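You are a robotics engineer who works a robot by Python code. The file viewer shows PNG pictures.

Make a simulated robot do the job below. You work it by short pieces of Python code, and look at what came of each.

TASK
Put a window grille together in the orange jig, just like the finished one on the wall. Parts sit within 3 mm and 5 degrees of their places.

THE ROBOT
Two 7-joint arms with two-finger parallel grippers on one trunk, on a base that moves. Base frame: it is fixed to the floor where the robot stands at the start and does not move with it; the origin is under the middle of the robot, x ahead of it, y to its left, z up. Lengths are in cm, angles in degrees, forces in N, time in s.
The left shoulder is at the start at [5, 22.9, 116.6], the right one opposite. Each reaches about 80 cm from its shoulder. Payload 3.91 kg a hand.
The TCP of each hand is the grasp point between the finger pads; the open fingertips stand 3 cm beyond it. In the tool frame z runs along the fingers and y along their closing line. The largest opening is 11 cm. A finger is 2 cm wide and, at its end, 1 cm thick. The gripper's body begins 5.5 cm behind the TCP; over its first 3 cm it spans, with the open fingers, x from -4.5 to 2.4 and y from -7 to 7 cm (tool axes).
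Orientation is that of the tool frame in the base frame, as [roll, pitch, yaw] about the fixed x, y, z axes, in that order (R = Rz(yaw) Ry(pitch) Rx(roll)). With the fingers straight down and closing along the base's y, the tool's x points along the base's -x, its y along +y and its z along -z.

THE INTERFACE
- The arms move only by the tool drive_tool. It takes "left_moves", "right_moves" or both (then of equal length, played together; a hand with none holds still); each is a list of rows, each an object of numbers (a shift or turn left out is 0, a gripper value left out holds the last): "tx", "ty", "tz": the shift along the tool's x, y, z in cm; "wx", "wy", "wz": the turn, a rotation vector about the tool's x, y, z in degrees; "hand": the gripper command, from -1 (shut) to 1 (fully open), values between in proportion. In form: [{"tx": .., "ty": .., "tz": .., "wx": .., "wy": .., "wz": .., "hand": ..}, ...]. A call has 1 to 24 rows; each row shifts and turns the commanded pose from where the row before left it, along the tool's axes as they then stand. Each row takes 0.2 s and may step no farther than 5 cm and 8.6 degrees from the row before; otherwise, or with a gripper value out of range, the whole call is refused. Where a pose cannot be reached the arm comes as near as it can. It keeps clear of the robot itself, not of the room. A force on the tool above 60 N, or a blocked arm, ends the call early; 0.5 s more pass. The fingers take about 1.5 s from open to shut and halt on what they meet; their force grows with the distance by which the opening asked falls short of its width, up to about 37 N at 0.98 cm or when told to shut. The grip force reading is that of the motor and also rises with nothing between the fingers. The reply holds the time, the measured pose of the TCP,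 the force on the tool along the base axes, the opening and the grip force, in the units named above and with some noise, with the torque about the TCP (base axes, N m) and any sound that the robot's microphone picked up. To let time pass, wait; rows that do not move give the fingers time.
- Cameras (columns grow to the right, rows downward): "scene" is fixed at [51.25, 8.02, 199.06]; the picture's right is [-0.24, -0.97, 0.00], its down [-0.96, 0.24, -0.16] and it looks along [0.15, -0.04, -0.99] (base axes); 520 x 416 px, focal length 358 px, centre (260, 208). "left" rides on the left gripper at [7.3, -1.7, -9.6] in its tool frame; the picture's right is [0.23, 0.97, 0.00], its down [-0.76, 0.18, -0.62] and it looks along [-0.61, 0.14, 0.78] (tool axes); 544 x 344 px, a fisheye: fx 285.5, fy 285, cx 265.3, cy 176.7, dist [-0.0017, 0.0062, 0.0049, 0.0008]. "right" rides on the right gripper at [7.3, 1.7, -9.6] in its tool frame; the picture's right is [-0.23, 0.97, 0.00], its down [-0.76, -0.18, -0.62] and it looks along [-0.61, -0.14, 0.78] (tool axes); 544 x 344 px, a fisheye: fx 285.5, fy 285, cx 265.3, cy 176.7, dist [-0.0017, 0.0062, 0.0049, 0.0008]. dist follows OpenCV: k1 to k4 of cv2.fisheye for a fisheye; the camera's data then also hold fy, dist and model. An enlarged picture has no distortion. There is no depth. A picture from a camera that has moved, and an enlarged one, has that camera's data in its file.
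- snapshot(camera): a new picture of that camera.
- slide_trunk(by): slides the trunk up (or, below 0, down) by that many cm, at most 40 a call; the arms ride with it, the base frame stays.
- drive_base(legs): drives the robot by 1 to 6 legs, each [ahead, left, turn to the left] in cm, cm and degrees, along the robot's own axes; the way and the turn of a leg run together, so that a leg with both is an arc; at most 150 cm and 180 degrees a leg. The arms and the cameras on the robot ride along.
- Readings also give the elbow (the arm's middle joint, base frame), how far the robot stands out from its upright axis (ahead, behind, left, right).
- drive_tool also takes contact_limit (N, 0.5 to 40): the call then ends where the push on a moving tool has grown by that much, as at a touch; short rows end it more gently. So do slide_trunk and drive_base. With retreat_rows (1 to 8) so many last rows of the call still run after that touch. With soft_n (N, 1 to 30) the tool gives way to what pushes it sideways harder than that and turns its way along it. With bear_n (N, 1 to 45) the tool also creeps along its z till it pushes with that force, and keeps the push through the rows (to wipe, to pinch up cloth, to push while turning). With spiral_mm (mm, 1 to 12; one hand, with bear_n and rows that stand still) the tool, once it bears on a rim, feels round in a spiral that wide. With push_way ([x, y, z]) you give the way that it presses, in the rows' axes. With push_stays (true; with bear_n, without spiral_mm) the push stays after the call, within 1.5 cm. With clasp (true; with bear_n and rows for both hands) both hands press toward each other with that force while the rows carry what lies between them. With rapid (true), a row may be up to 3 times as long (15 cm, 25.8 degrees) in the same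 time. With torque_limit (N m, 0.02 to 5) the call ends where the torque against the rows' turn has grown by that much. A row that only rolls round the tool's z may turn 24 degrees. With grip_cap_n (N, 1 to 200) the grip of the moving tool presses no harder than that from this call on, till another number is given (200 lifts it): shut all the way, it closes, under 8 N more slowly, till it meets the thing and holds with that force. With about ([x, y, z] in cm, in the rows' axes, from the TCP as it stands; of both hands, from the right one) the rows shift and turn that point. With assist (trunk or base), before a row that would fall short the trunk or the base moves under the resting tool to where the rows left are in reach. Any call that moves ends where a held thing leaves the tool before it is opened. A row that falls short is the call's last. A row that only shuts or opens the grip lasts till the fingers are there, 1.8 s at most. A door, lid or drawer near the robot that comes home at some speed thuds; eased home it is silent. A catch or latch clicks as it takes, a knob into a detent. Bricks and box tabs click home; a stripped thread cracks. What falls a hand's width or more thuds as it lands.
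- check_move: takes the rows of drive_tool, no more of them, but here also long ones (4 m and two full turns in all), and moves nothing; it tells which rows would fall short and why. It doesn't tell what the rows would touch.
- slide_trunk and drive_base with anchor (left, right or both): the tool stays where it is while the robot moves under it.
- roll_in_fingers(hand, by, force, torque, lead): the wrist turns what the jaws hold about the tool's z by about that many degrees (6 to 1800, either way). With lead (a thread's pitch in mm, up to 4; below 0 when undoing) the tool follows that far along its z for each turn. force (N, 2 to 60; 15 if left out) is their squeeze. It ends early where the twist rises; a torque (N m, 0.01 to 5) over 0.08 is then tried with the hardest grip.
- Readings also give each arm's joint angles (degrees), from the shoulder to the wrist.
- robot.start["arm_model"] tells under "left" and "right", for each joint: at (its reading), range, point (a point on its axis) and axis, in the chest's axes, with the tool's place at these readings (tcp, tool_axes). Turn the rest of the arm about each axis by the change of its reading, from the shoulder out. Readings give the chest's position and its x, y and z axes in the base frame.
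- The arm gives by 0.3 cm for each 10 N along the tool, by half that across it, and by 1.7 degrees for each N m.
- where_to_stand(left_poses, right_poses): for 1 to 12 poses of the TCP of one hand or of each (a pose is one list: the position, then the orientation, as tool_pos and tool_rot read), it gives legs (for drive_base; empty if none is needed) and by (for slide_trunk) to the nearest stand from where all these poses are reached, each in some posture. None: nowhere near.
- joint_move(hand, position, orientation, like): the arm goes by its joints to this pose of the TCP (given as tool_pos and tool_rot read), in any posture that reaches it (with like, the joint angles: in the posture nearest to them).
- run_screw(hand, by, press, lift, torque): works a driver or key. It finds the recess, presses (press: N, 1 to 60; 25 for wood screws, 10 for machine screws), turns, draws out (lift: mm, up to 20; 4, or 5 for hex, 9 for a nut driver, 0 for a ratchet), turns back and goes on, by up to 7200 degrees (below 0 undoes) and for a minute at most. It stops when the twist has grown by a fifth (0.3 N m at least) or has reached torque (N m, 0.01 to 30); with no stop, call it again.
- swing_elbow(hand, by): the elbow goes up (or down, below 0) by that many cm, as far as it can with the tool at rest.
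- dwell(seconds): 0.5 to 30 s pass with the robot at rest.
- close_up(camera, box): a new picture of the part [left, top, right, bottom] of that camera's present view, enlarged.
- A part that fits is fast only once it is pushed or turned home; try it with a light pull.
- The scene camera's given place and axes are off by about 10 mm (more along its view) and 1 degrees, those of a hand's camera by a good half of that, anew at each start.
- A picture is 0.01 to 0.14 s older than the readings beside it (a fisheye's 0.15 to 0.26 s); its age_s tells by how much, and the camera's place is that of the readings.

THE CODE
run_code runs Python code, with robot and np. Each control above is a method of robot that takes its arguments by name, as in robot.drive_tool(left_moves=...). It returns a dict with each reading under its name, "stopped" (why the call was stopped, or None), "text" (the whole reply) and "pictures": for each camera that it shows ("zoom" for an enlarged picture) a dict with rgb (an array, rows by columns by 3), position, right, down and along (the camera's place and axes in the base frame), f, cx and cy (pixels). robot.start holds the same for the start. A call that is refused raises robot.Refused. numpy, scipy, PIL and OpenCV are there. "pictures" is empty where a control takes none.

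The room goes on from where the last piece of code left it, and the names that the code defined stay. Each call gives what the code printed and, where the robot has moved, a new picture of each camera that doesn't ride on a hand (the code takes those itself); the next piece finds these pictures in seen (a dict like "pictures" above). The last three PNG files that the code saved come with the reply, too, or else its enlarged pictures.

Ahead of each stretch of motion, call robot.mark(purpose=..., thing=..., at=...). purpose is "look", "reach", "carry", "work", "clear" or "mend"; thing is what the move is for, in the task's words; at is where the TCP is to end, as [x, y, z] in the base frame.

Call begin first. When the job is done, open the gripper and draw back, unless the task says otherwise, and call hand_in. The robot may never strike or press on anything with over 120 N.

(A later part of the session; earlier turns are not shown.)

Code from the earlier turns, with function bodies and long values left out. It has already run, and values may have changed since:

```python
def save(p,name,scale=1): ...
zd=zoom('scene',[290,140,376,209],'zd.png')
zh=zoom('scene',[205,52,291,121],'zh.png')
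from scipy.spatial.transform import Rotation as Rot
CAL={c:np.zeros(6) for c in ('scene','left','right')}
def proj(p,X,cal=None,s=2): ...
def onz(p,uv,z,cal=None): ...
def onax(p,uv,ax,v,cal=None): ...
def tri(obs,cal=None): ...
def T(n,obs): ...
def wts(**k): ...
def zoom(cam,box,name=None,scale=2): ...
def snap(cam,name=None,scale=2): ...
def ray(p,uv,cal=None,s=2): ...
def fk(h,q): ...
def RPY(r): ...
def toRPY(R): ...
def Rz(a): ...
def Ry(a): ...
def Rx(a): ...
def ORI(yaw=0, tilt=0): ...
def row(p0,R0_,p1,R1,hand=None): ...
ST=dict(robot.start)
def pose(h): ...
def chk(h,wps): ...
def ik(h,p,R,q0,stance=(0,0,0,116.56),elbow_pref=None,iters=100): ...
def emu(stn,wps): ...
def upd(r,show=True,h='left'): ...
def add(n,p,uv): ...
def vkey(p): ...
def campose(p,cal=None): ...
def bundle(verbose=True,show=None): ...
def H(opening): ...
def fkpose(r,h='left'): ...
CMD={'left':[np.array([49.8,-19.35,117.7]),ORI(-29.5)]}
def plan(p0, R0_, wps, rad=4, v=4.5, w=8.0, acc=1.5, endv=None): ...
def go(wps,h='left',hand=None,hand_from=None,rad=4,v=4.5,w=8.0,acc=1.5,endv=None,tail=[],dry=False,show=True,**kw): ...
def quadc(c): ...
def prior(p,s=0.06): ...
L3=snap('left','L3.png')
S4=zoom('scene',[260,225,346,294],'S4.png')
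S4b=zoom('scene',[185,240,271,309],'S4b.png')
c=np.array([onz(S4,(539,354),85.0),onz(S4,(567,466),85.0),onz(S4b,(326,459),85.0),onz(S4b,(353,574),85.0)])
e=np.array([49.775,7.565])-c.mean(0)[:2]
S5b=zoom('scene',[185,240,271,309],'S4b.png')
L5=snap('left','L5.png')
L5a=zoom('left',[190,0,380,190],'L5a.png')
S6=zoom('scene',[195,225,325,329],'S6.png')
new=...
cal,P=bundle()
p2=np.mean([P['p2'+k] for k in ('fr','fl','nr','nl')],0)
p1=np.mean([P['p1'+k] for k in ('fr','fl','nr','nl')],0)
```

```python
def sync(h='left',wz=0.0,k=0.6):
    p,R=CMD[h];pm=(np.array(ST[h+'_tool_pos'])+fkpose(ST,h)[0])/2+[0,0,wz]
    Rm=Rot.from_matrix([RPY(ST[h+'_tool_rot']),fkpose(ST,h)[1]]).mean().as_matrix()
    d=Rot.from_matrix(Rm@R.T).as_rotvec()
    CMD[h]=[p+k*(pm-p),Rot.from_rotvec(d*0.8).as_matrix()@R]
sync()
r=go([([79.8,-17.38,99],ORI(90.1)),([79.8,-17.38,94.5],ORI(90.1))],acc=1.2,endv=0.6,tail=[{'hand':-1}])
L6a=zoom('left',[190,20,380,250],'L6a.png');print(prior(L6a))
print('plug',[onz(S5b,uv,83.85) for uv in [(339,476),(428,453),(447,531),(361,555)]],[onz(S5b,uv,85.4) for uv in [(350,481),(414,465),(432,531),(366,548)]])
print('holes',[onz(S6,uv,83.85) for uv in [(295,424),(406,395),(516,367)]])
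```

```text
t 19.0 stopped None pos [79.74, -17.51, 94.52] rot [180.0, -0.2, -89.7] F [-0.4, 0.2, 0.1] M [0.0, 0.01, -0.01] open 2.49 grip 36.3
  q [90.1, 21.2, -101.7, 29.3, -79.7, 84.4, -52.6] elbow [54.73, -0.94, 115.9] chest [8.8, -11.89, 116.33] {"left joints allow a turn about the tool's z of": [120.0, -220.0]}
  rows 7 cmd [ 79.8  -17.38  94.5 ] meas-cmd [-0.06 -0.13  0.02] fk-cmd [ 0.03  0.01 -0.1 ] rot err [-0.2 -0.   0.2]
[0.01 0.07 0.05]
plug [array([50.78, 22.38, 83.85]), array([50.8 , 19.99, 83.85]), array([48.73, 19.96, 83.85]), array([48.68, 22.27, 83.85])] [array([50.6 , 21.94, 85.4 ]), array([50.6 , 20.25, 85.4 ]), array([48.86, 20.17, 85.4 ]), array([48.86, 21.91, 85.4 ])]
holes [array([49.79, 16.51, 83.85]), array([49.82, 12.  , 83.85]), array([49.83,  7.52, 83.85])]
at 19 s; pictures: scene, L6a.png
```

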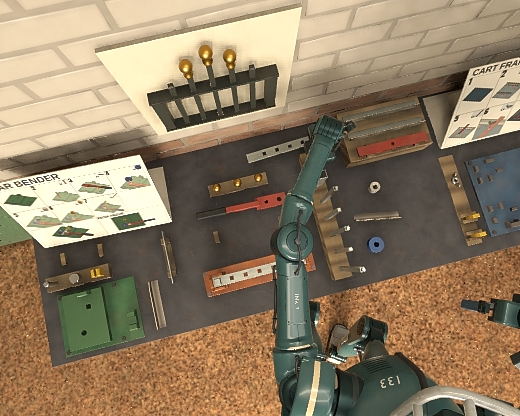

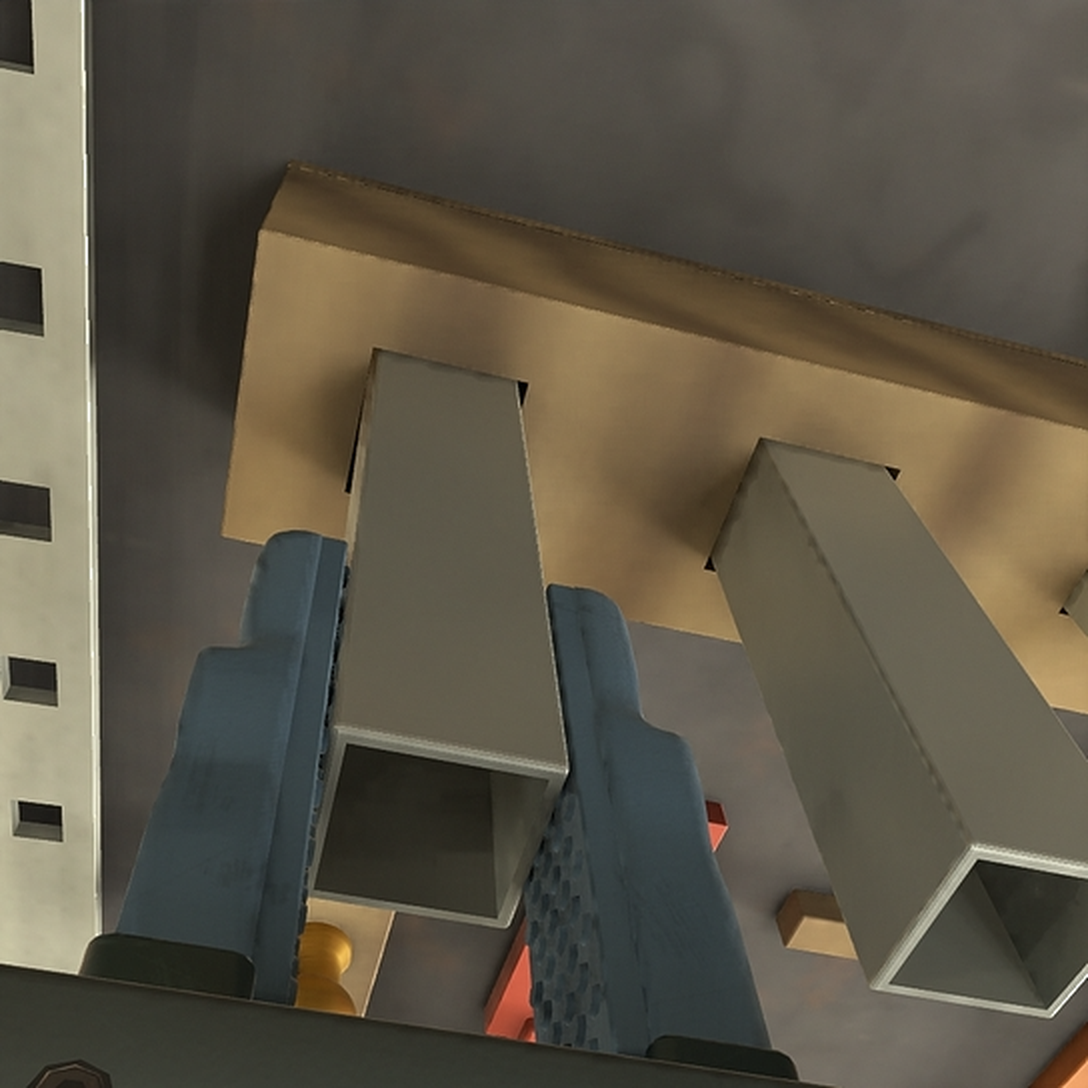

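```python
robot.mark(purpose='carry',thing='first post onto the left plug of the bottom rail',at=[49.74,21.05,97.6])
r=go([([79.8,-17.38,101.8],ORI(90.1),1.8),([49.74,21.05,102.3],ORI(90.1),2),([49.74,21.05,100.0],ORI(90.1))],acc=1.0,endv=0.6)
L7=snap('left','L7.png');print(prior(L7))
L7a=zoom('left',[225,45,325,145],'L7a.png')
```

```text
t 23.1 stopped None pos [49.66, 20.92, 100.08] rot [180.0, -0.2, -89.7] F [0.5, -0.8, -2.0] M [0.0, 0.0, 0.0] open 2.49 grip 37.4
  q [94.0, 123.6, -85.7, 129.3, -86.8, 97.2, -54.4] elbow [24.52, 36.78, 115.27] chest [8.68, -11.95, 116.27] {"left joints allow a turn about the tool's z of": [110.0, -220.0]}
  rows 19 cmd [ 49.74  21.05 100.  ] meas-cmd [-0.08 -0.13  0.08] fk-cmd [-0.17 -0.13  0.25] rot err [-0.2 -0.   0.2]
[0.09 0.08 0.  ]
at 23 s; pictures: scene, L7.png, L7a.png
```

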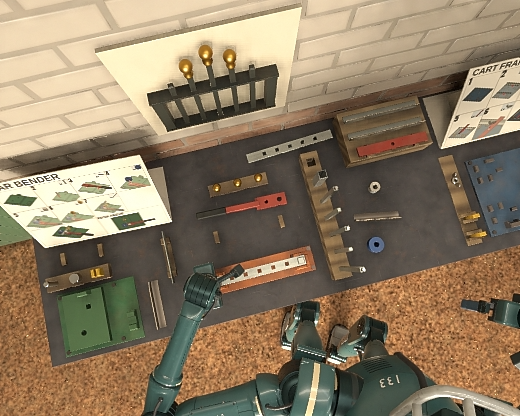

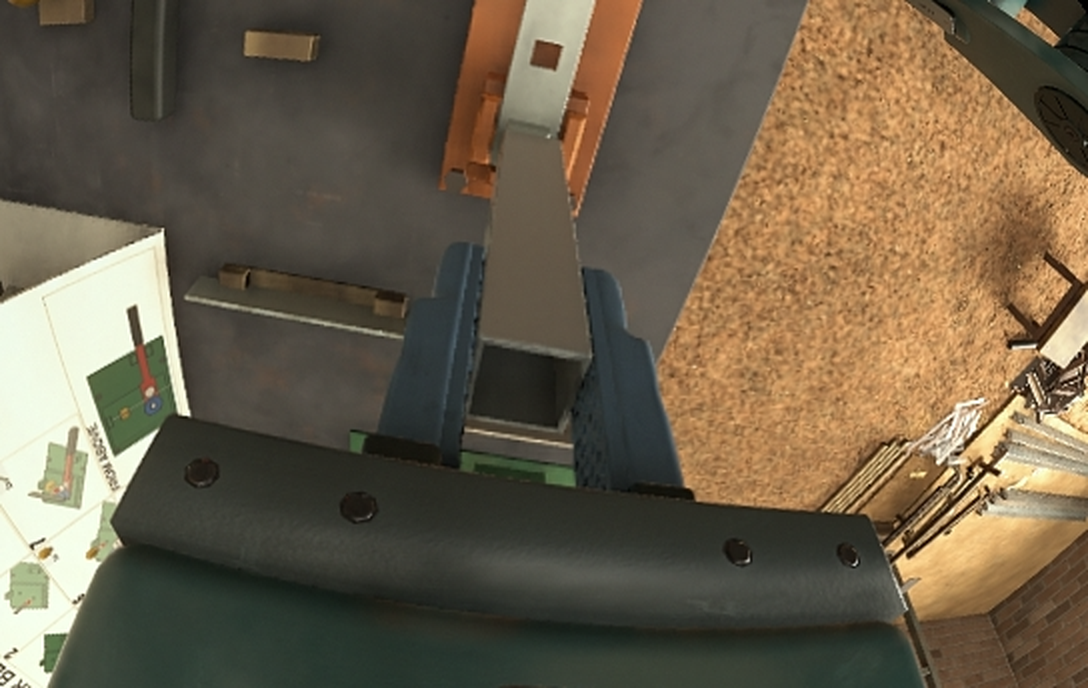

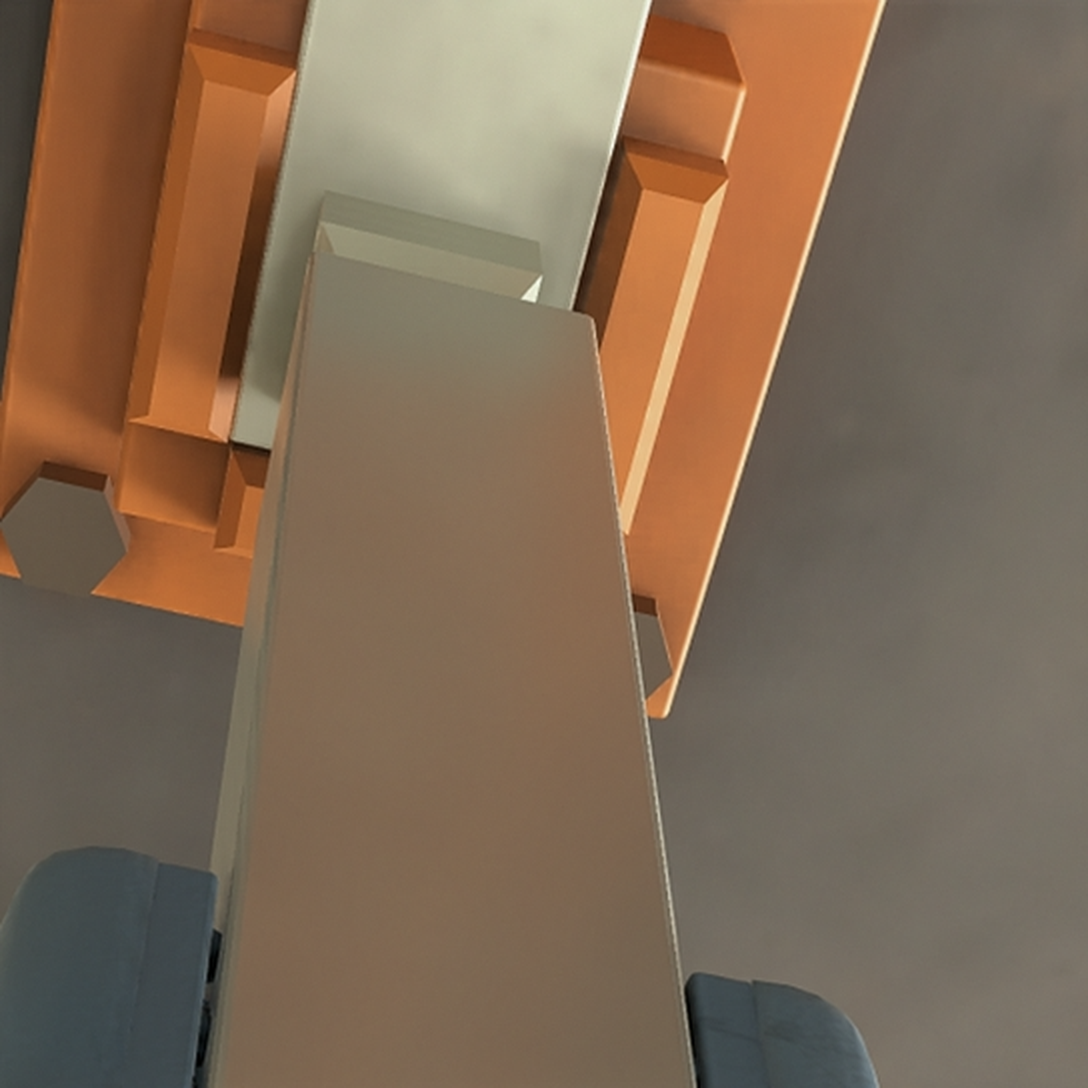

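```python
a=np.array([onz(L7a,uv,83.85) for uv in [(325,192),(541,241)]]);print(a,a.mean(0),np.linalg.norm(a[0]-a[1]))
for z in (85.9,86.4,86.9):
    b=np.array([onz(L7a,uv,z) for uv in [(309,251),(596,317)]]);print(z,b,b.mean(0),np.linalg.norm(b[0]-b[1]))
print('top',[onz(L7,uv,101.4) for uv in [(482,338),(590,356),(562,431),(467,418)]])
print('bolt',onz(L7a,(63,537),81.82),P['Bfl'],'hole',onz(L7,(546,54),83.85))
S7=zoom('scene',[240,225,326,294],'S7.png')
```

```text
[[50.78 20.04 83.85]
 [48.72 20.   83.85]] [49.75 20.02 83.85] 2.0614417063291763
85.9 [[50.87 19.99 85.9 ]
 [48.29 19.96 85.9 ]] [49.58 19.97 85.9 ] 2.5740050007250925
86.4 [[50.88 19.84 86.4 ]
 [48.36 19.81 86.4 ]] [49.62 19.83 86.4 ] 2.5223039979671045
86.9 [[50.89 19.69 86.9 ]
 [48.42 19.67 86.9 ]] [49.65 19.68 86.9 ] 2.4706029952091235
top [array([ 50.76,  19.85, 101.4 ]), array([ 48.44,  19.8 , 101.4 ]), array([ 48.42,  22.17, 101.4 ]), array([ 50.7 ,  22.26, 101.4 ])]
bolt [52.77 24.7  81.82] [52.79 24.72 81.82] hole [49.81 16.52 83.85]
at 23 s; pictures: S7.png
```

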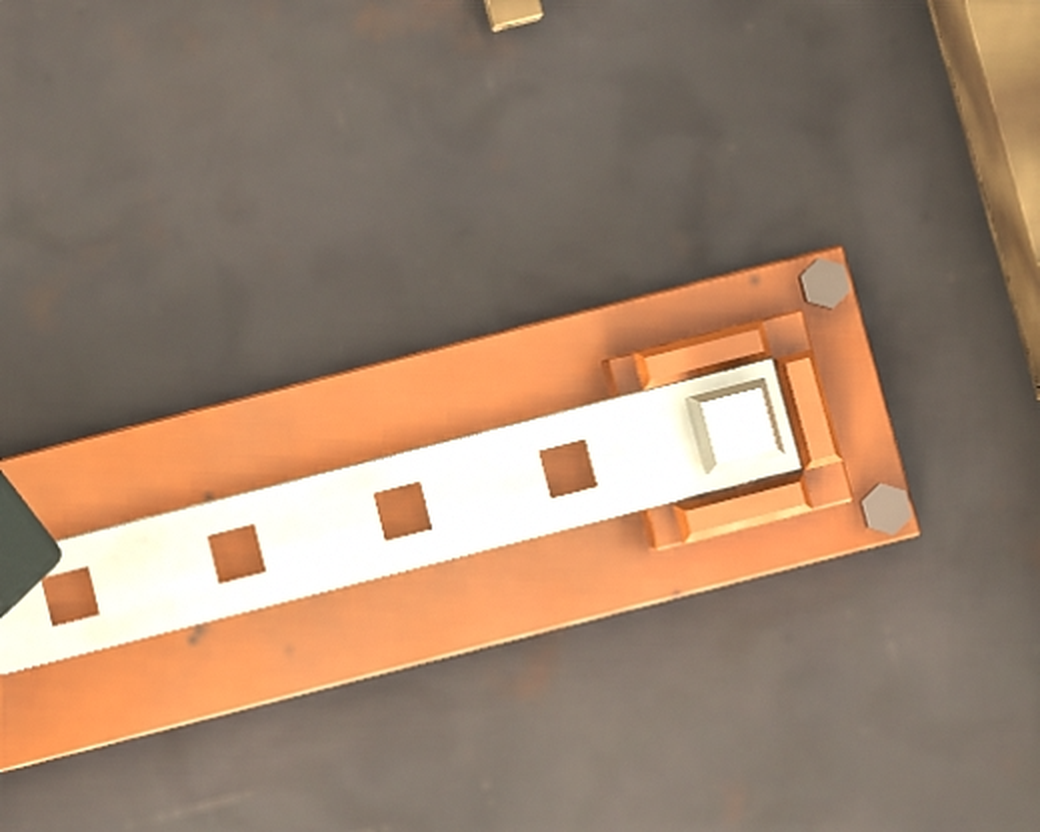

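```python
def lower(dxy,z_end,limit=10,v=0.45,first=0.4,R=None):
    p,R0_=CMD['left'];R=R0_ if R is None else R
    q=p+[dxy[0],dxy[1],-first];e=np.array([q[0],q[1],z_end])
    r=go([(q,R,0.1),(e,R)],v=v,contact_limit=limit,show=False)
    if r['stopped']: CMD['left'][0][:2]=e[:2]
    print('stopped:',(r['stopped'] or '')[:70],'pos',r['left_tool_pos'],'fk',fkpose(r)[0],'rot',r['left_tool_rot'],'F',r['left_contact_force'],'M',r['left_moment'],'open',r['left_opening'],[ (k,v) for k,v in r.items() if 'sound' in k or 'heard' in k])
    return r
r=lower((0.13,-0.02),97.0,12,R=ORI(90.3))
print(r['text'])
L8a=zoom('left',[225,45,325,145],'L8a.png')
```

```text
stopped: stopped in row 7 (left hand): the force on the tool changed by as much pos [49.85, 20.97, 97.66] fk [49.78 20.9  97.78] rot [180.0, 0.0, -89.7] F [-0.9, 1.2, 0.5] M [0.04, 0.02, -0.01] open 2.49 []
t: 25.3
left_tool_pos: [49.85, 20.97, 97.66]
left_tool_rot: [180.0, 0.0, -89.7]
left_contact_force: [-0.9, 1.2, 0.5]
left_moment: [0.04, 0.02, -0.01]
left_opening: 2.49
left_gripper_force: 36.8
left_joint angles: [92.2, 123.7, -90.1, 129.3, -89.9, 92.0, -54.7]
left_elbow: [23.93, 36.42, 115.53]
right_tool_pos: [28.67, -40.92, 117.2]
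right_tool_rot: [-179.9, -0.1, 150.5]
right_contact_force: [0.0, 0.1, 0.0]
right_moment: [-0.02, 0.0, 0.0]
right_opening: 11.0
right_gripper_force: 0.1
right_joint angles: [102.6, 41.1, -61.8, 119.4, -61.3, 115.6, -92.6]
right_elbow: [13.04, -62.49, 122.2]
left joints allow a turn about the tool's z of: [110.0, -220.0]
trunk travel left (down, up): [-38.1, 12.2]
robot x, y, heading: [8.86, -12.12, -29.7]
stands out: [36.6, 29.5, 55.4, 48.9]
chest position: [8.68, -11.97, 116.27]
chest axes: [[0.8699, -0.4932, 0.0], [0.4932, 0.8699, 0.0], [0.0, 0.0, 1.0]]
stopped in row 7 (left hand): the force on the tool changed by as much as was asked; the commanded pose now lies on the row's line, as far along as the tool got
at 25 s; pictures: scene, L8a.png
```

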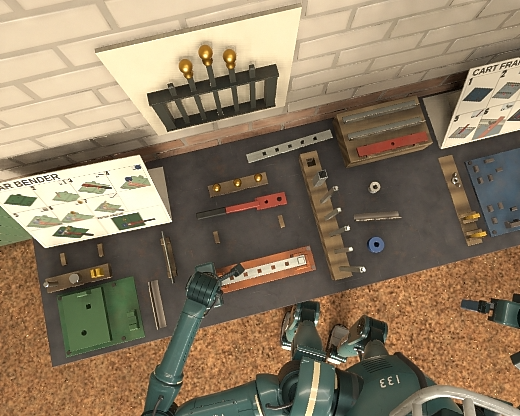

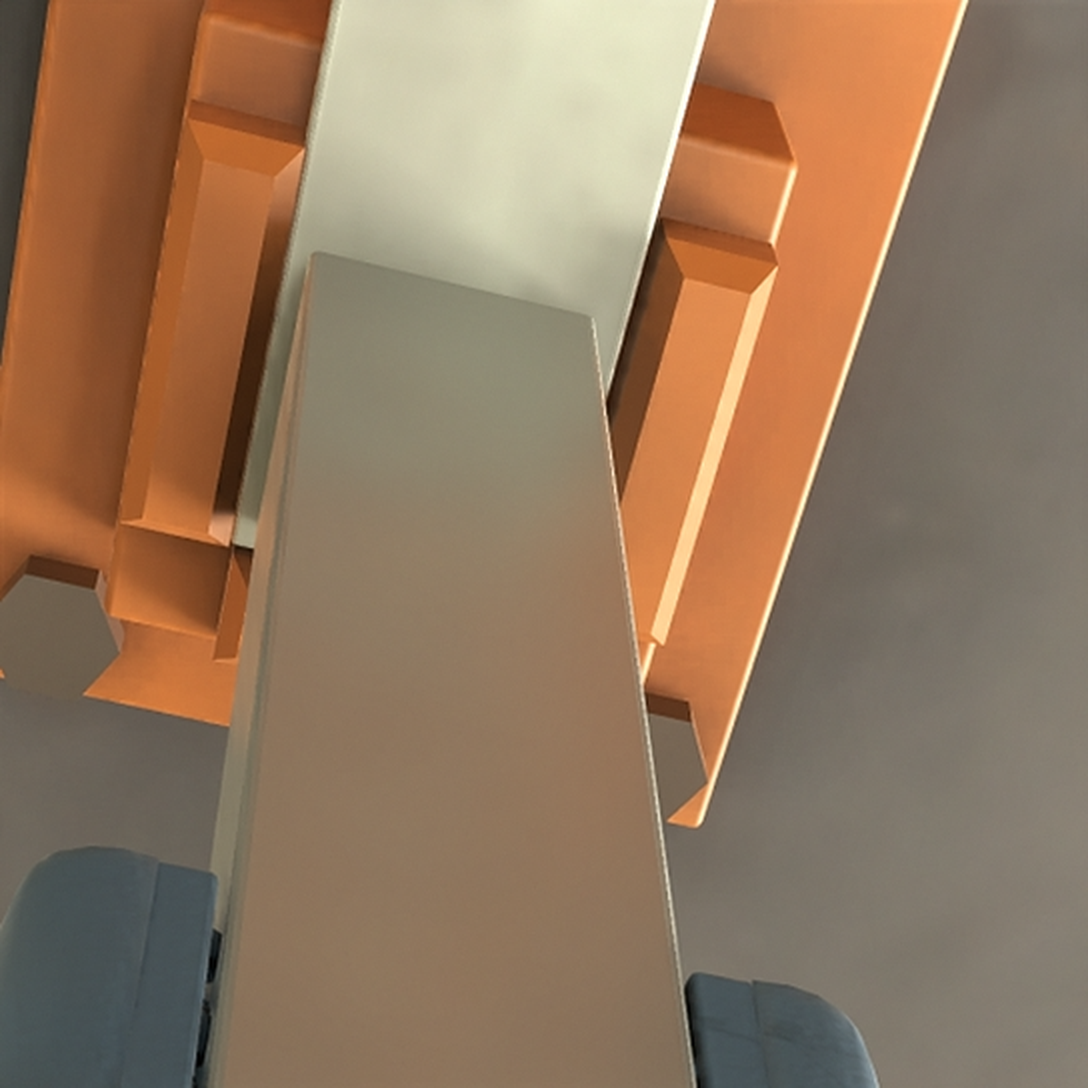

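```python
prior(L8a)
b=np.array([onz(L8a,uv,83.85) for uv in [(309,251),(596,317)]]);print(b,np.linalg.norm(b[0]-b[1]),onz(L8a,(299,200),83.85),onz(L8a,(645,250),83.85))
robot.mark(purpose='clear',thing='first post',at=[49.85,21,104])
upd(robot.drive_tool(left_moves=[{'hand':H(4.6)}]));sync()
p=CMD['left'][0]
robot.mark(purpose='reach',thing='second post',at=[72.85,-17.4,94.5])
r=go([([p[0],p[1],105],ORI(90.3),2.5),([73.4,-6,102],ORI(180.1,5),4),([72.95,-17.4,100.5],ORI(180.1,5))])
L9=snap('left','L9.png');print(prior(L9))
L9a=zoom('left',[190,20,380,220],'L9a.png')
```

```text
[[51.08 19.97 83.85]
 [48.54 19.93 83.85]] 2.535138891996378 [51.24 19.58 83.85] [48.28 19.3  83.85]
t 25.8 stopped None pos [49.79, 20.97, 97.63] rot [180.0, -0.1, -89.7] F [-0.1, 0.2, -0.3] M [-0.01, -0.01, -0.02] open 4.57 grip 0.1
  q [92.1, 123.7, -90.3, 129.3, -90.1, 91.8, -54.7] elbow [23.93, 36.42, 115.53] chest [8.68, -11.97, 116.27] {'left_mean force': [0.19, 0.19, 0.24], 'right_mean force': [-0.09, -0.07, -0.01], "left joints allow a turn about the tool's z of": [110.0, -220.0]}
t 30.1 stopped None pos [73.01, -17.3, 100.21] rot [-180.0, 4.9, 0.3] F [-0.1, -0.1, 1.0] M [0.01, -0.03, 0.01] open 4.57 grip 0.0
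  q [87.9, 33.3, -79.0, 58.5, -92.7, 100.4, 55.0] elbow [55.62, 5.59, 115.36] chest [8.68, -11.96, 116.26] {"left joints allow a turn about the tool's z of": [220.0, -110.0]}
  rows 19 cmd [ 72.95 -17.4  100.5 ] meas-cmd [ 0.06  0.1  -0.29] fk-cmd [-0.15  0.03 -0.12] rot err [ 0.  -0.1  0.2]
[0.14 0.04 0.24]
at 30 s; pictures: scene, L9.png, L9a.png
```

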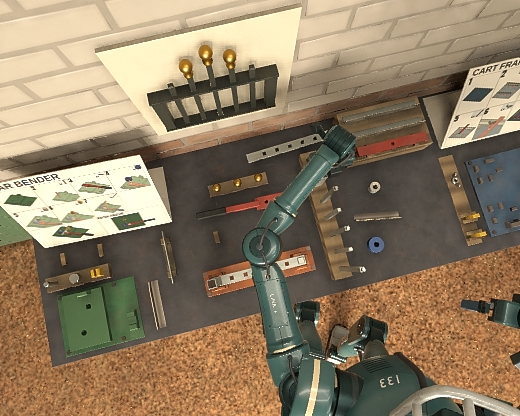

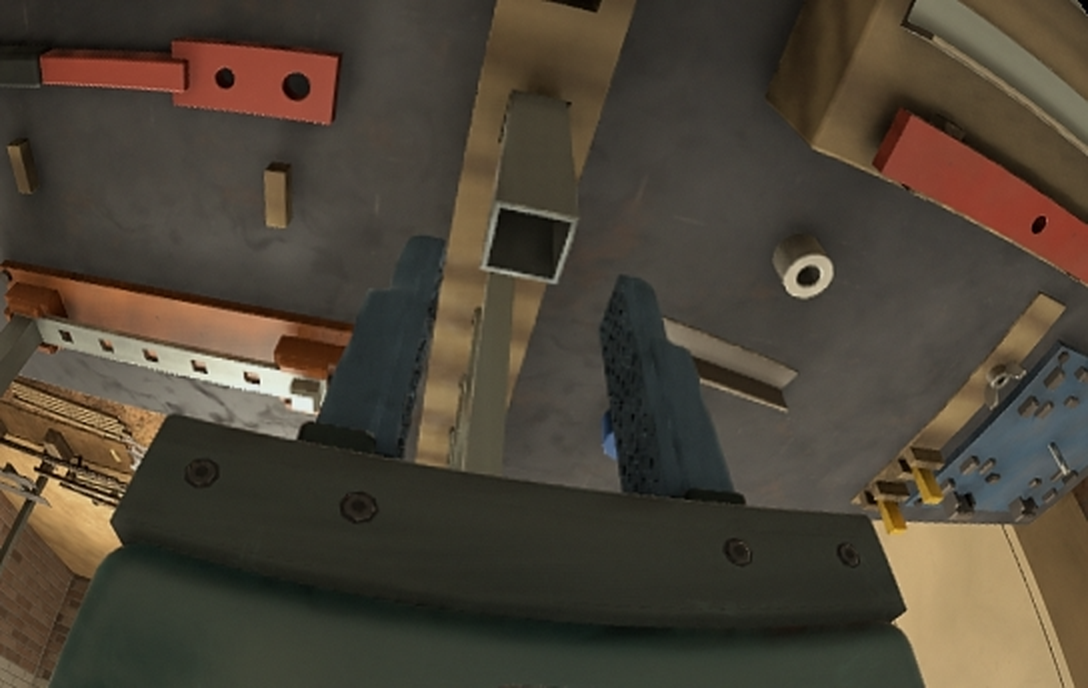

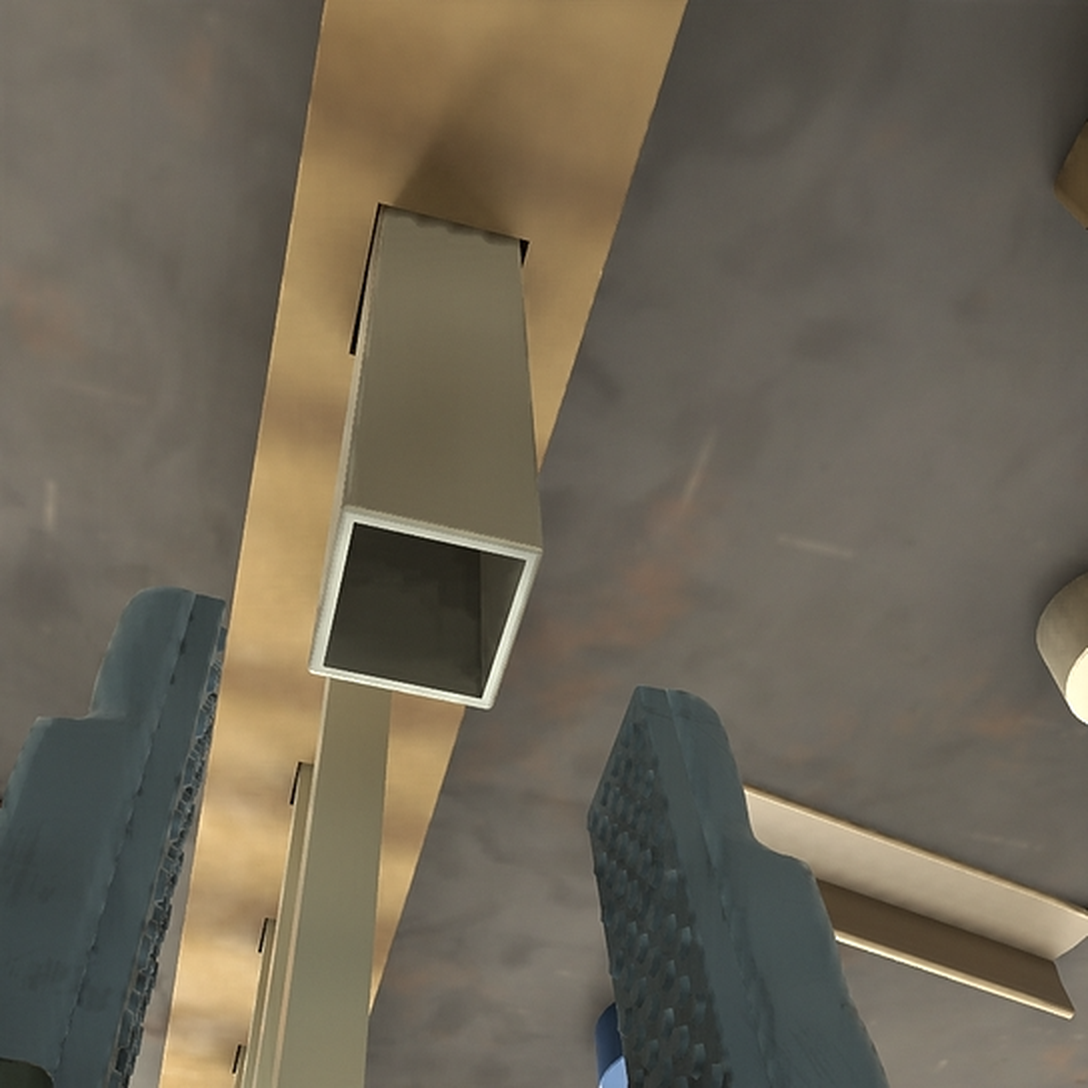

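```python
sync();prior(L9a,0.08)
for n,uv in dict(p1fl=(344,507),p1fr=(543,550),p1nr=(490,709),p1nl=(308,672)).items(): print(n,onz(L9a,uv,95.88),P[n]);add(n,L9a,uv)
add('Bfl',L7a,(63,537))
cal,P=bundle(show=['Bnl','Bfl','Bnr','Bfr','b1','b2','b3','b4','b5','th3','f1','f2','f3','p1fl','p1nr']);CAL.update(cal)
p1=np.mean([P['p1'+k] for k in ('fr','fl','nr','nl')],0);print(p1)
L9b=zoom('left',[0,135,60,205],'L9b.png')
assert np.linalg.norm(p1[:2]-[72.82,-17.4])<0.3
r=go([([p1[0]+0.05,p1[1],98.5],ORI(180.1,5)),([p1[0]+0.05,p1[1],94.6],ORI(180.1,5))],acc=1.2,endv=0.6,tail=[{'hand':-1}])
L10a=zoom('left',[190,20,380,250],'L10a.png');print(prior(L10a))
print('plug',[onz(S7,uv,85.4) for uv in [(701,402),(764,387),(779,446),(717,461)]])
print('holes',[onz(S7,uv,83.85) for uv in [(72,596),(236,553),(403,511),(568,468)]])
```

```text
p1fl [ 74.21 -16.12  95.88] [ 74.02 -16.18  95.86]
p1fr [ 74.24 -18.56  95.88] [ 74.03 -18.63  95.9 ]
p1nr [ 71.79 -18.56  95.88] [ 71.63 -18.6   95.87]
p1nl [ 71.78 -16.11  95.88] [ 71.61 -16.19  95.88]
scene [ 0.28 -0.42  0.48  0.15  0.28 -0.3 ]
left [ 0.14 -0.11 -1.33 -0.31 -0.09 -0.13]
right [ 0.08 -0.23  0.43 -0.14 -0.    0.28]
('left', array([ 32.03,  11.91, 127.21])) [ 0.    0.07  0.03 -0.01 -0.04  0.02]
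('left', array([ 42.77, -17.26, 127.2 ])) [-0.03  0.08  0.01  0.02  0.03  0.02]
('left', array([ 51.28,  13.59, 109.68])) [ 0.09  0.08  0.   -0.   -0.   -0.  ]
('left', array([65.39,  0.18, 93.18])) [ 0.17  0.1   0.06 -0.   -0.02  0.02]
('left', array([65.49,  0.22, 99.57])) [-0.03  0.02  0.1   0.01  0.02 -0.03]
('left', array([ 80.86, -15.71, 109.03])) [ 0.05  0.05  0.17 -0.    0.   -0.  ]
('left', array([ 81.7 , -24.61, 110.13])) [ 0.13  0.12 -0.05 -0.    0.   -0.03]
('right', array([ 24.64, -13.68, 126.9 ])) [-0.01  0.01 -0.02  0.   -0.01 -0.01]
Bnl [46.58 24.78 81.69] 1.3
Bfl [52.79 24.76 81.69] 0.8
Bnr [46.78 -9.63 81.69] 1.9
Bfr [52.99 -9.63 81.7 ] 2.0
f1 [79.26 14.7  84.17] 1.0
f2 [79.27  7.71 84.17] 0.8
f3 [79.33  0.7  84.17] 0.6
b1 [ 44.43 -17.45 109.2 ] 2.7
b2 [ 49.88 -17.44 102.7 ] 4.3
b3 [ 55.39 -17.4  106.34] 1.3
b4 [ 60.89 -17.38 102.7 ] 1.3
b5 [ 66.37 -17.35 106.33] 1.8
th3 [ 87.84 -12.42  82.26] 2.3
p1fl [ 74.08 -16.12  95.73] 3.7
p1nr [ 71.69 -18.55  95.75] 4.9
[ 72.88 -17.33  95.74]
t 32.2 stopped None pos [73.03, -17.33, 94.48] rot [-179.8, 4.8, 0.3] F [-0.1, 0.4, -0.4] M [-0.03, -0.01, 0.0] open 2.47 grip 37.5
  q [82.5, 33.3, -80.2, 58.1, -94.4, 94.5, 54.2] elbow [54.98, 5.78, 113.12] chest [8.68, -11.97, 116.26] {"left joints allow a turn about the tool's z of": [220.0, -120.0]}
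  rows 7 cmd [ 72.93 -17.33  94.6 ] meas-cmd [ 0.1   0.   -0.12] fk-cmd [-0.    0.01  0.02] rot err [ 0.2  -0.2   0.18]
[0.02 0.   0.09]
plug [array([50.73, -5.1 , 85.4 ]), array([50.71, -6.79, 85.4 ]), array([49.15, -6.77, 85.4 ]), array([49.17, -5.11, 85.4 ])]
holes [array([49.82, 12.  , 83.85]), array([49.86,  7.57, 83.85]), array([49.86,  3.06, 83.85]), array([49.9 , -1.43, 83.85])]
at 32 s; pictures: scene, L9b.png, L10a.png
```

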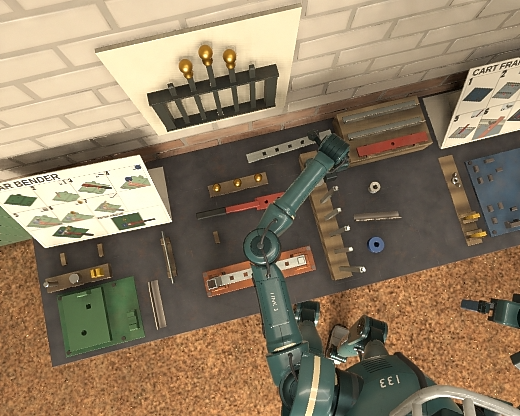

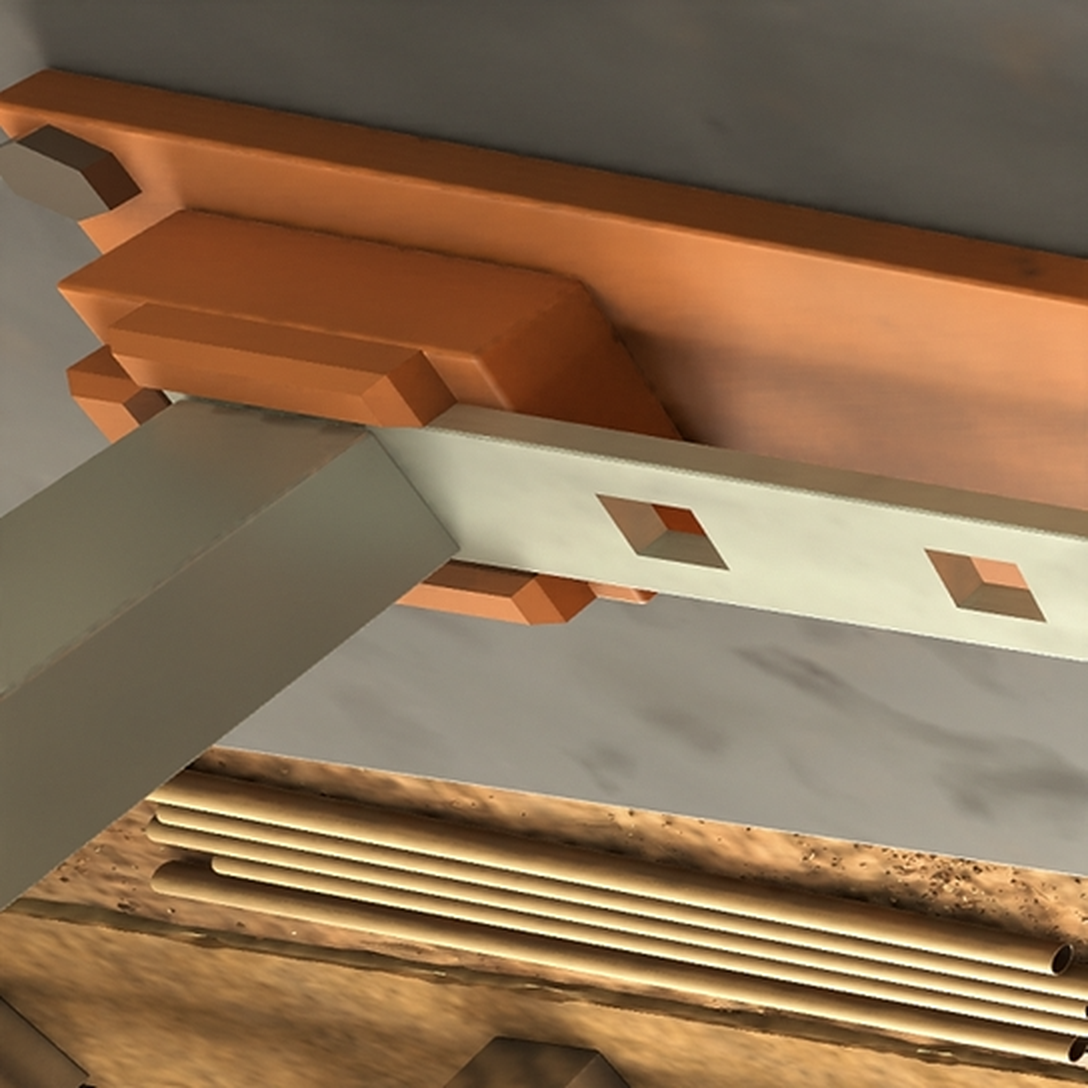

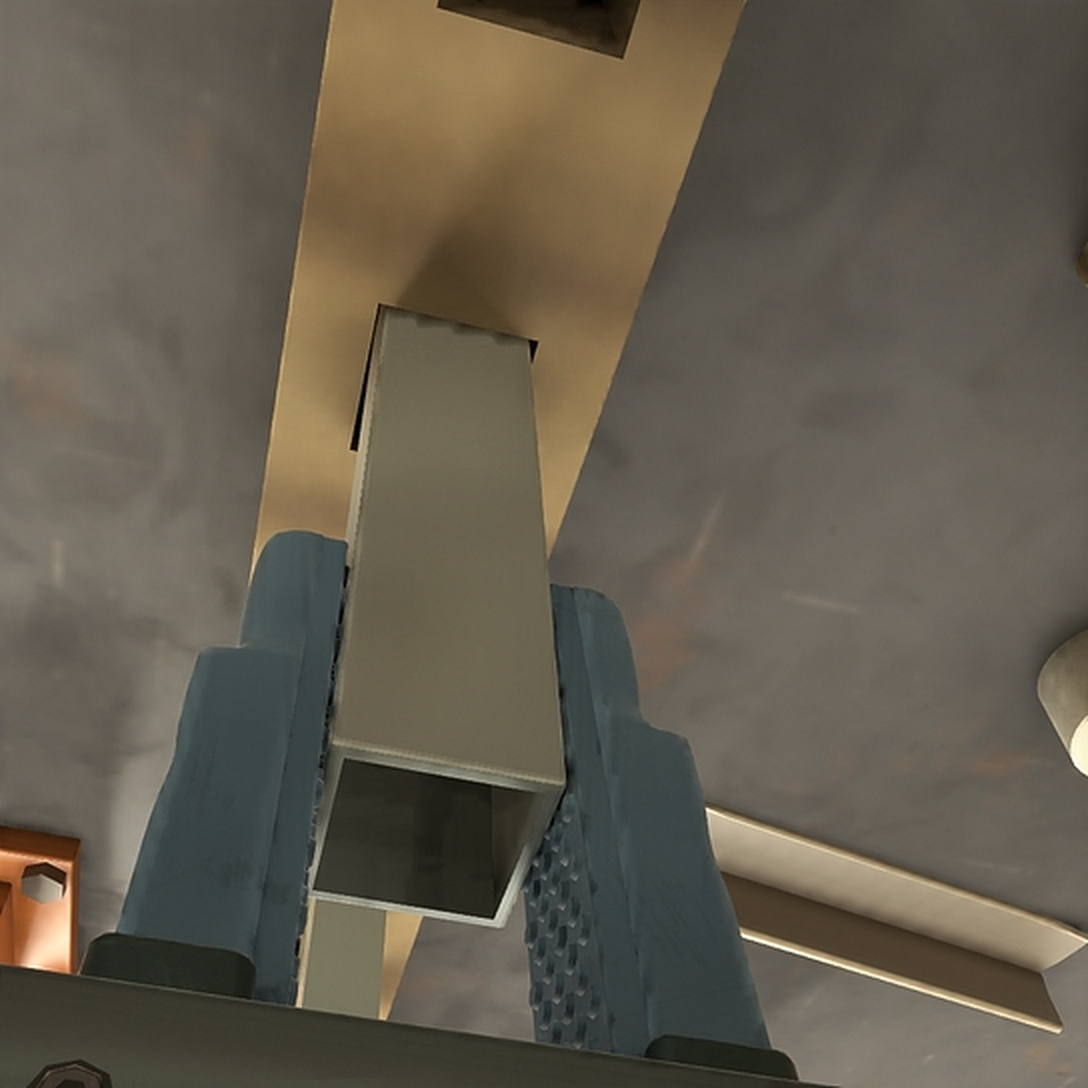

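```python
robot.mark(purpose='carry',thing='second post onto the right plug of the bottom rail',at=[50.0,-5.93,97.7])
r=go([([72.93,-17.33,101.8],ORI(180.1,5),1.8),([72.5,-6,102.2],ORI(180.1,5),5),([50.0,-5.93,102.2],ORI(180.3,5),2),([50.0,-5.93,100.0],ORI(180.3,5))],acc=1.0,endv=0.6)
L11a=zoom('left',[225,20,325,120],'L11a.png');print(prior(L11a))
```

```text
t 35.5 stopped None pos [50.07, -5.94, 99.97] rot [-179.9, 4.9, 0.3] F [-0.9, 0.0, -2.0] M [0.0, 0.0, 0.05] open 2.47 grip 37.0
  q [82.7, 69.0, -75.9, 129.3, -82.4, 97.4, 90.6] elbow [49.41, 24.06, 115.06] chest [8.69, -11.97, 116.32] {"left joints allow a turn about the tool's z of": [260.0, -80.0]}
  rows 15 cmd [ 50.    -5.93 100.  ] meas-cmd [ 0.07 -0.01 -0.03] fk-cmd [-0.03 -0.06  0.12] rot err [ 0.1  -0.1  -0.01]
[0.05 0.14 0.07]
at 36 s; pictures: scene, L11a.png
```

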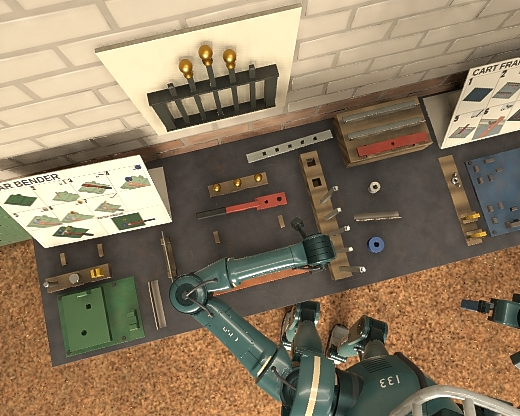

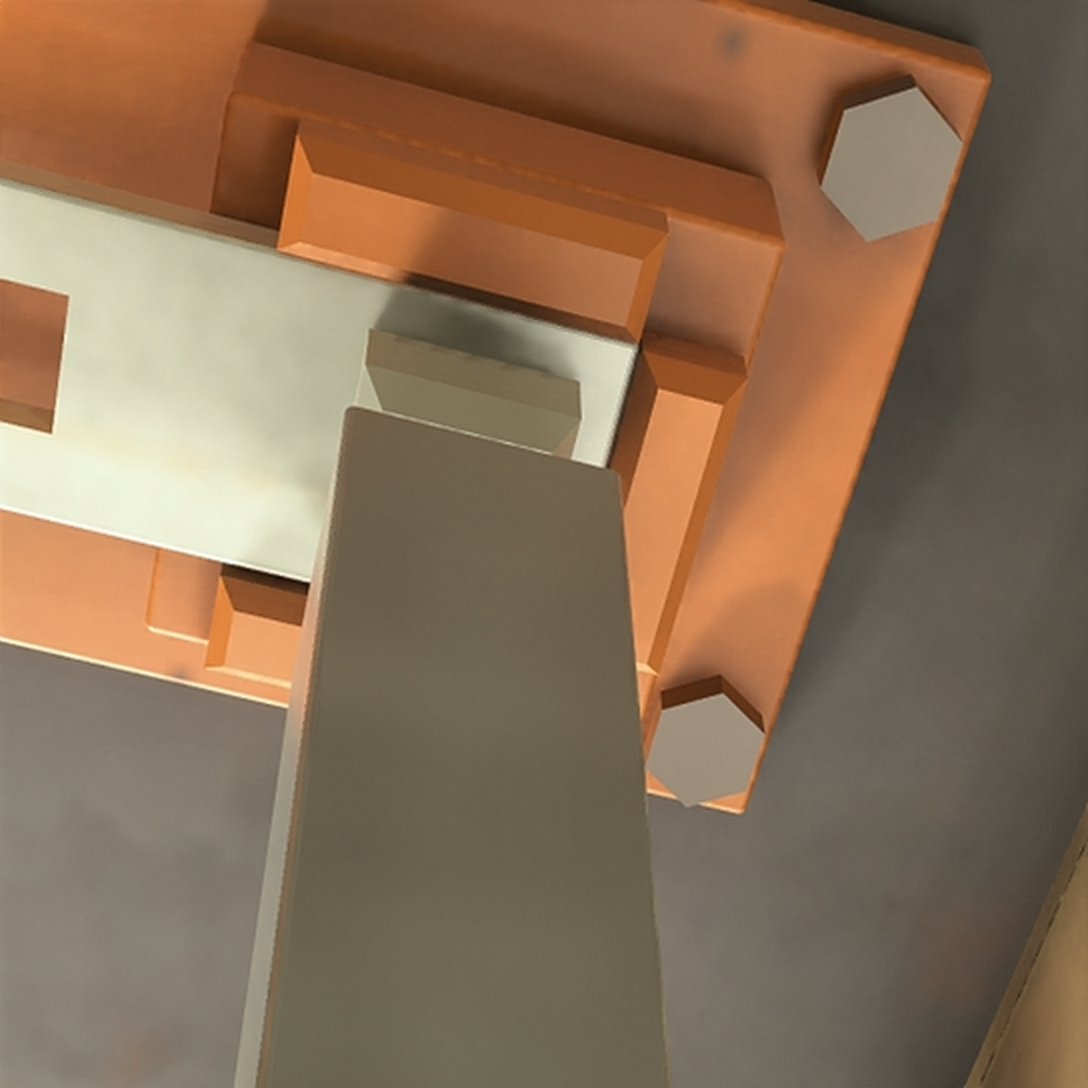

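```python
ZR=83.8
a=np.array([onz(L11a,uv,ZR) for uv in [(370,328),(580,381)]]);print(a,a.mean(0),np.linalg.norm(a[0]-a[1]))
b=np.array([onz(L11a,uv,ZR+2.3) for uv in [(345,404),(620,471)]]);print(b,b.mean(0),np.linalg.norm(b[0]-b[1]))
e=(a.mean(0)-[1.03,0,0])-(b.mean(0)-[1.25,0,0]);print(e)
print(onz(L11a,(891,163),81.69),P['Bfr'],onz(L11a,(705,750),81.69),P['Bnr'])
add('Bfr',L11a,(891,163));add('Bnr',L11a,(705,750))
assert np.abs(e[:2]).max()<0.35
r=lower(e[:2],97.1,12)
L12a=zoom('left',[225,20,325,120],'L12a.png')
```

```text
[[50.94 -4.74 83.8 ]
 [50.95 -6.8  83.8 ]] [50.94 -5.77 83.8 ] 2.0542173348503816
[[50.99 -4.61 86.1 ]
 [51.02 -7.11 86.1 ]] [51.01 -5.86 86.1 ] 2.5032213830100485
[ 0.16  0.09 -2.3 ]
[52.97 -9.42 81.69] [52.99 -9.63 81.7 ] [46.78 -9.46 81.69] [46.78 -9.63 81.69]
stopped: stopped in row 7 (left hand): the force on the tool changed by as much pos [50.23, -5.9, 97.63] fk [50.08 -5.95 97.79] rot [-179.7, 5.2, 0.2] F [-0.4, 0.3, 0.4] M [0.01, 0.09, -0.02] open 2.47 []
at 38 s; pictures: scene, L12a.png
```

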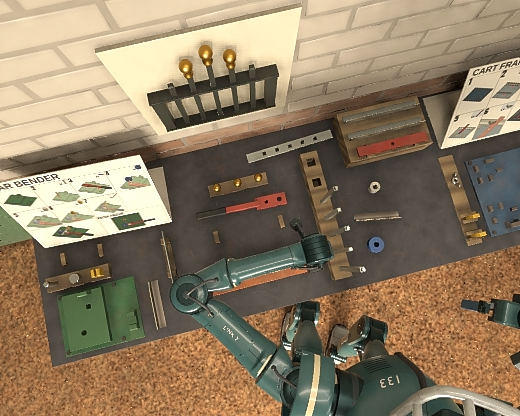

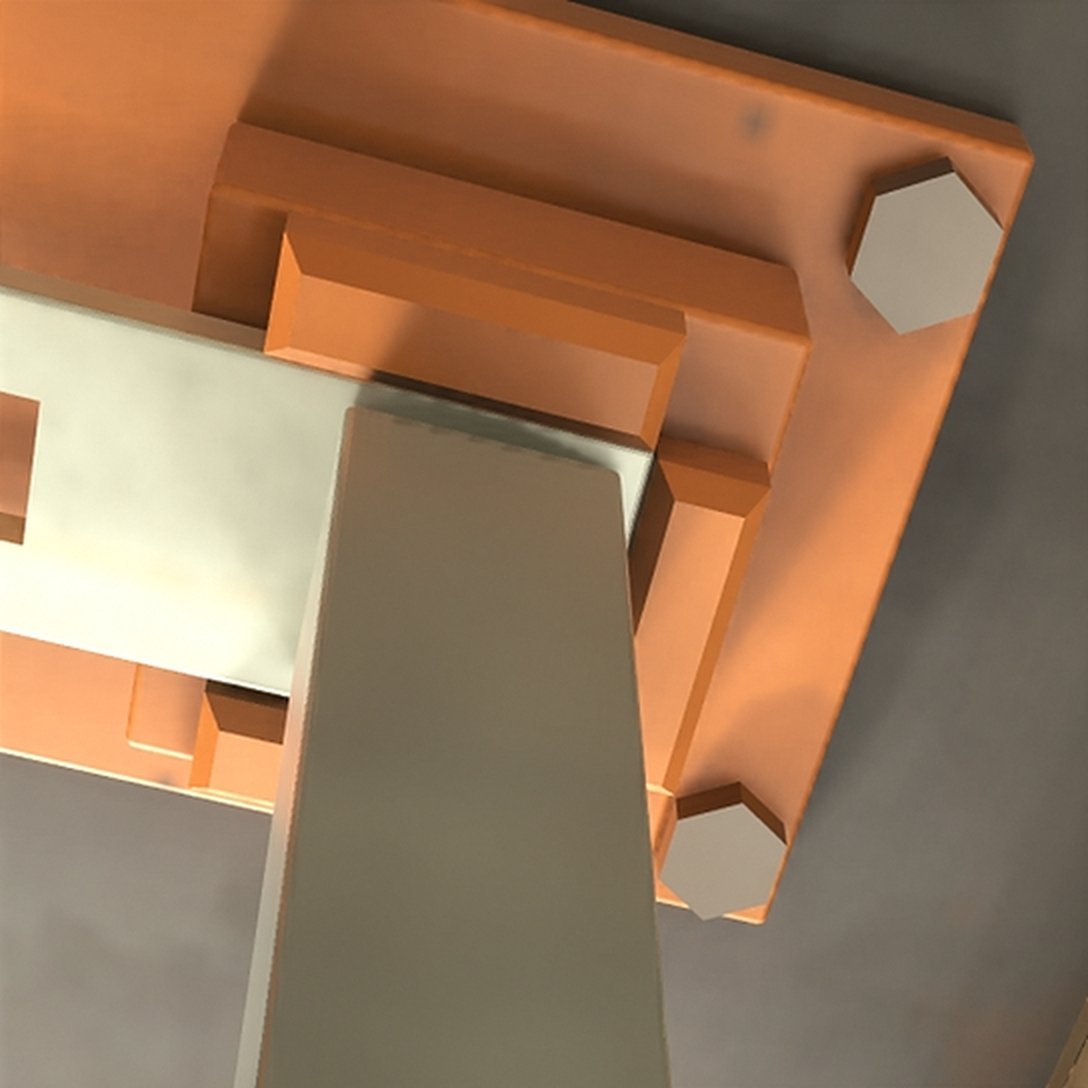

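```python
robot.mark(purpose='clear',thing='second post',at=[50.2,-5.9,104])
upd(robot.drive_tool(left_moves=[{'hand':H(4.8)}]));sync()
p=CMD['left'][0]
robot.mark(purpose='reach',thing='top rail of the grille',at=[87.84,-12.42,83.8])
r=go([([p[0],p[1],104.5],ORI(180.3,5),2.5),([77,-5,97],ORI(93.8))])
wts(left_poses=[[87.84,-12.42,83.8,180,0,-86.2],[87.84,-12.42,92,180,0,-86.2]])
S8=zoom('scene',[185,235,271,304],'S8.png')
S9=zoom('scene',[255,225,341,294],'S9.png')
L13=snap('left','L13.png')
```

```text
t 38.2 stopped None pos [50.25, -5.9, 97.63] rot [-179.7, 5.2, 0.2] F [-0.9, 1.2, 0.5] M [-0.02, -0.02, -0.01] open 4.78 grip 0.0
  q [79.5, 69.4, -77.4, 129.2, -85.9, 94.7, 89.5] elbow [49.23, 23.64, 114.47] chest [8.68, -11.97, 116.32] {'left_mean force': [-0.26, 0.03, 0.06], 'right_mean force': [0.05, 0.05, -0.11], "left joints allow a turn about the tool's z of": [260.0, -80.0]}
t 41.9 stopped None pos [76.97, -4.9, 96.9] rot [-179.6, -0.2, -86.3] F [-1.2, -0.3, 0.6] M [0.02, -0.04, 0.04] open 4.78 grip 0.1
  q [83.0, 50.1, -77.8, 65.7, -97.0, 94.0, -41.8] elbow [54.06, 14.93, 113.79] chest [8.68, -11.98, 116.22] {"left joints allow a turn about the tool's z of": [130.0, -210.0]}
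  rows 16 cmd [77. -5. 97.] meas-cmd [-0.03  0.1  -0.1 ] fk-cmd [-0.19 -0.01  0.06] rot err [-0.17 -0.41 -0.1 ]
legs: [[7.5, 0.0, 0.0], [0.0, 0.0, -30.0]]
by: -10.0
at 42 s; pictures: scene, S8.png, S9.png, L13.png
```

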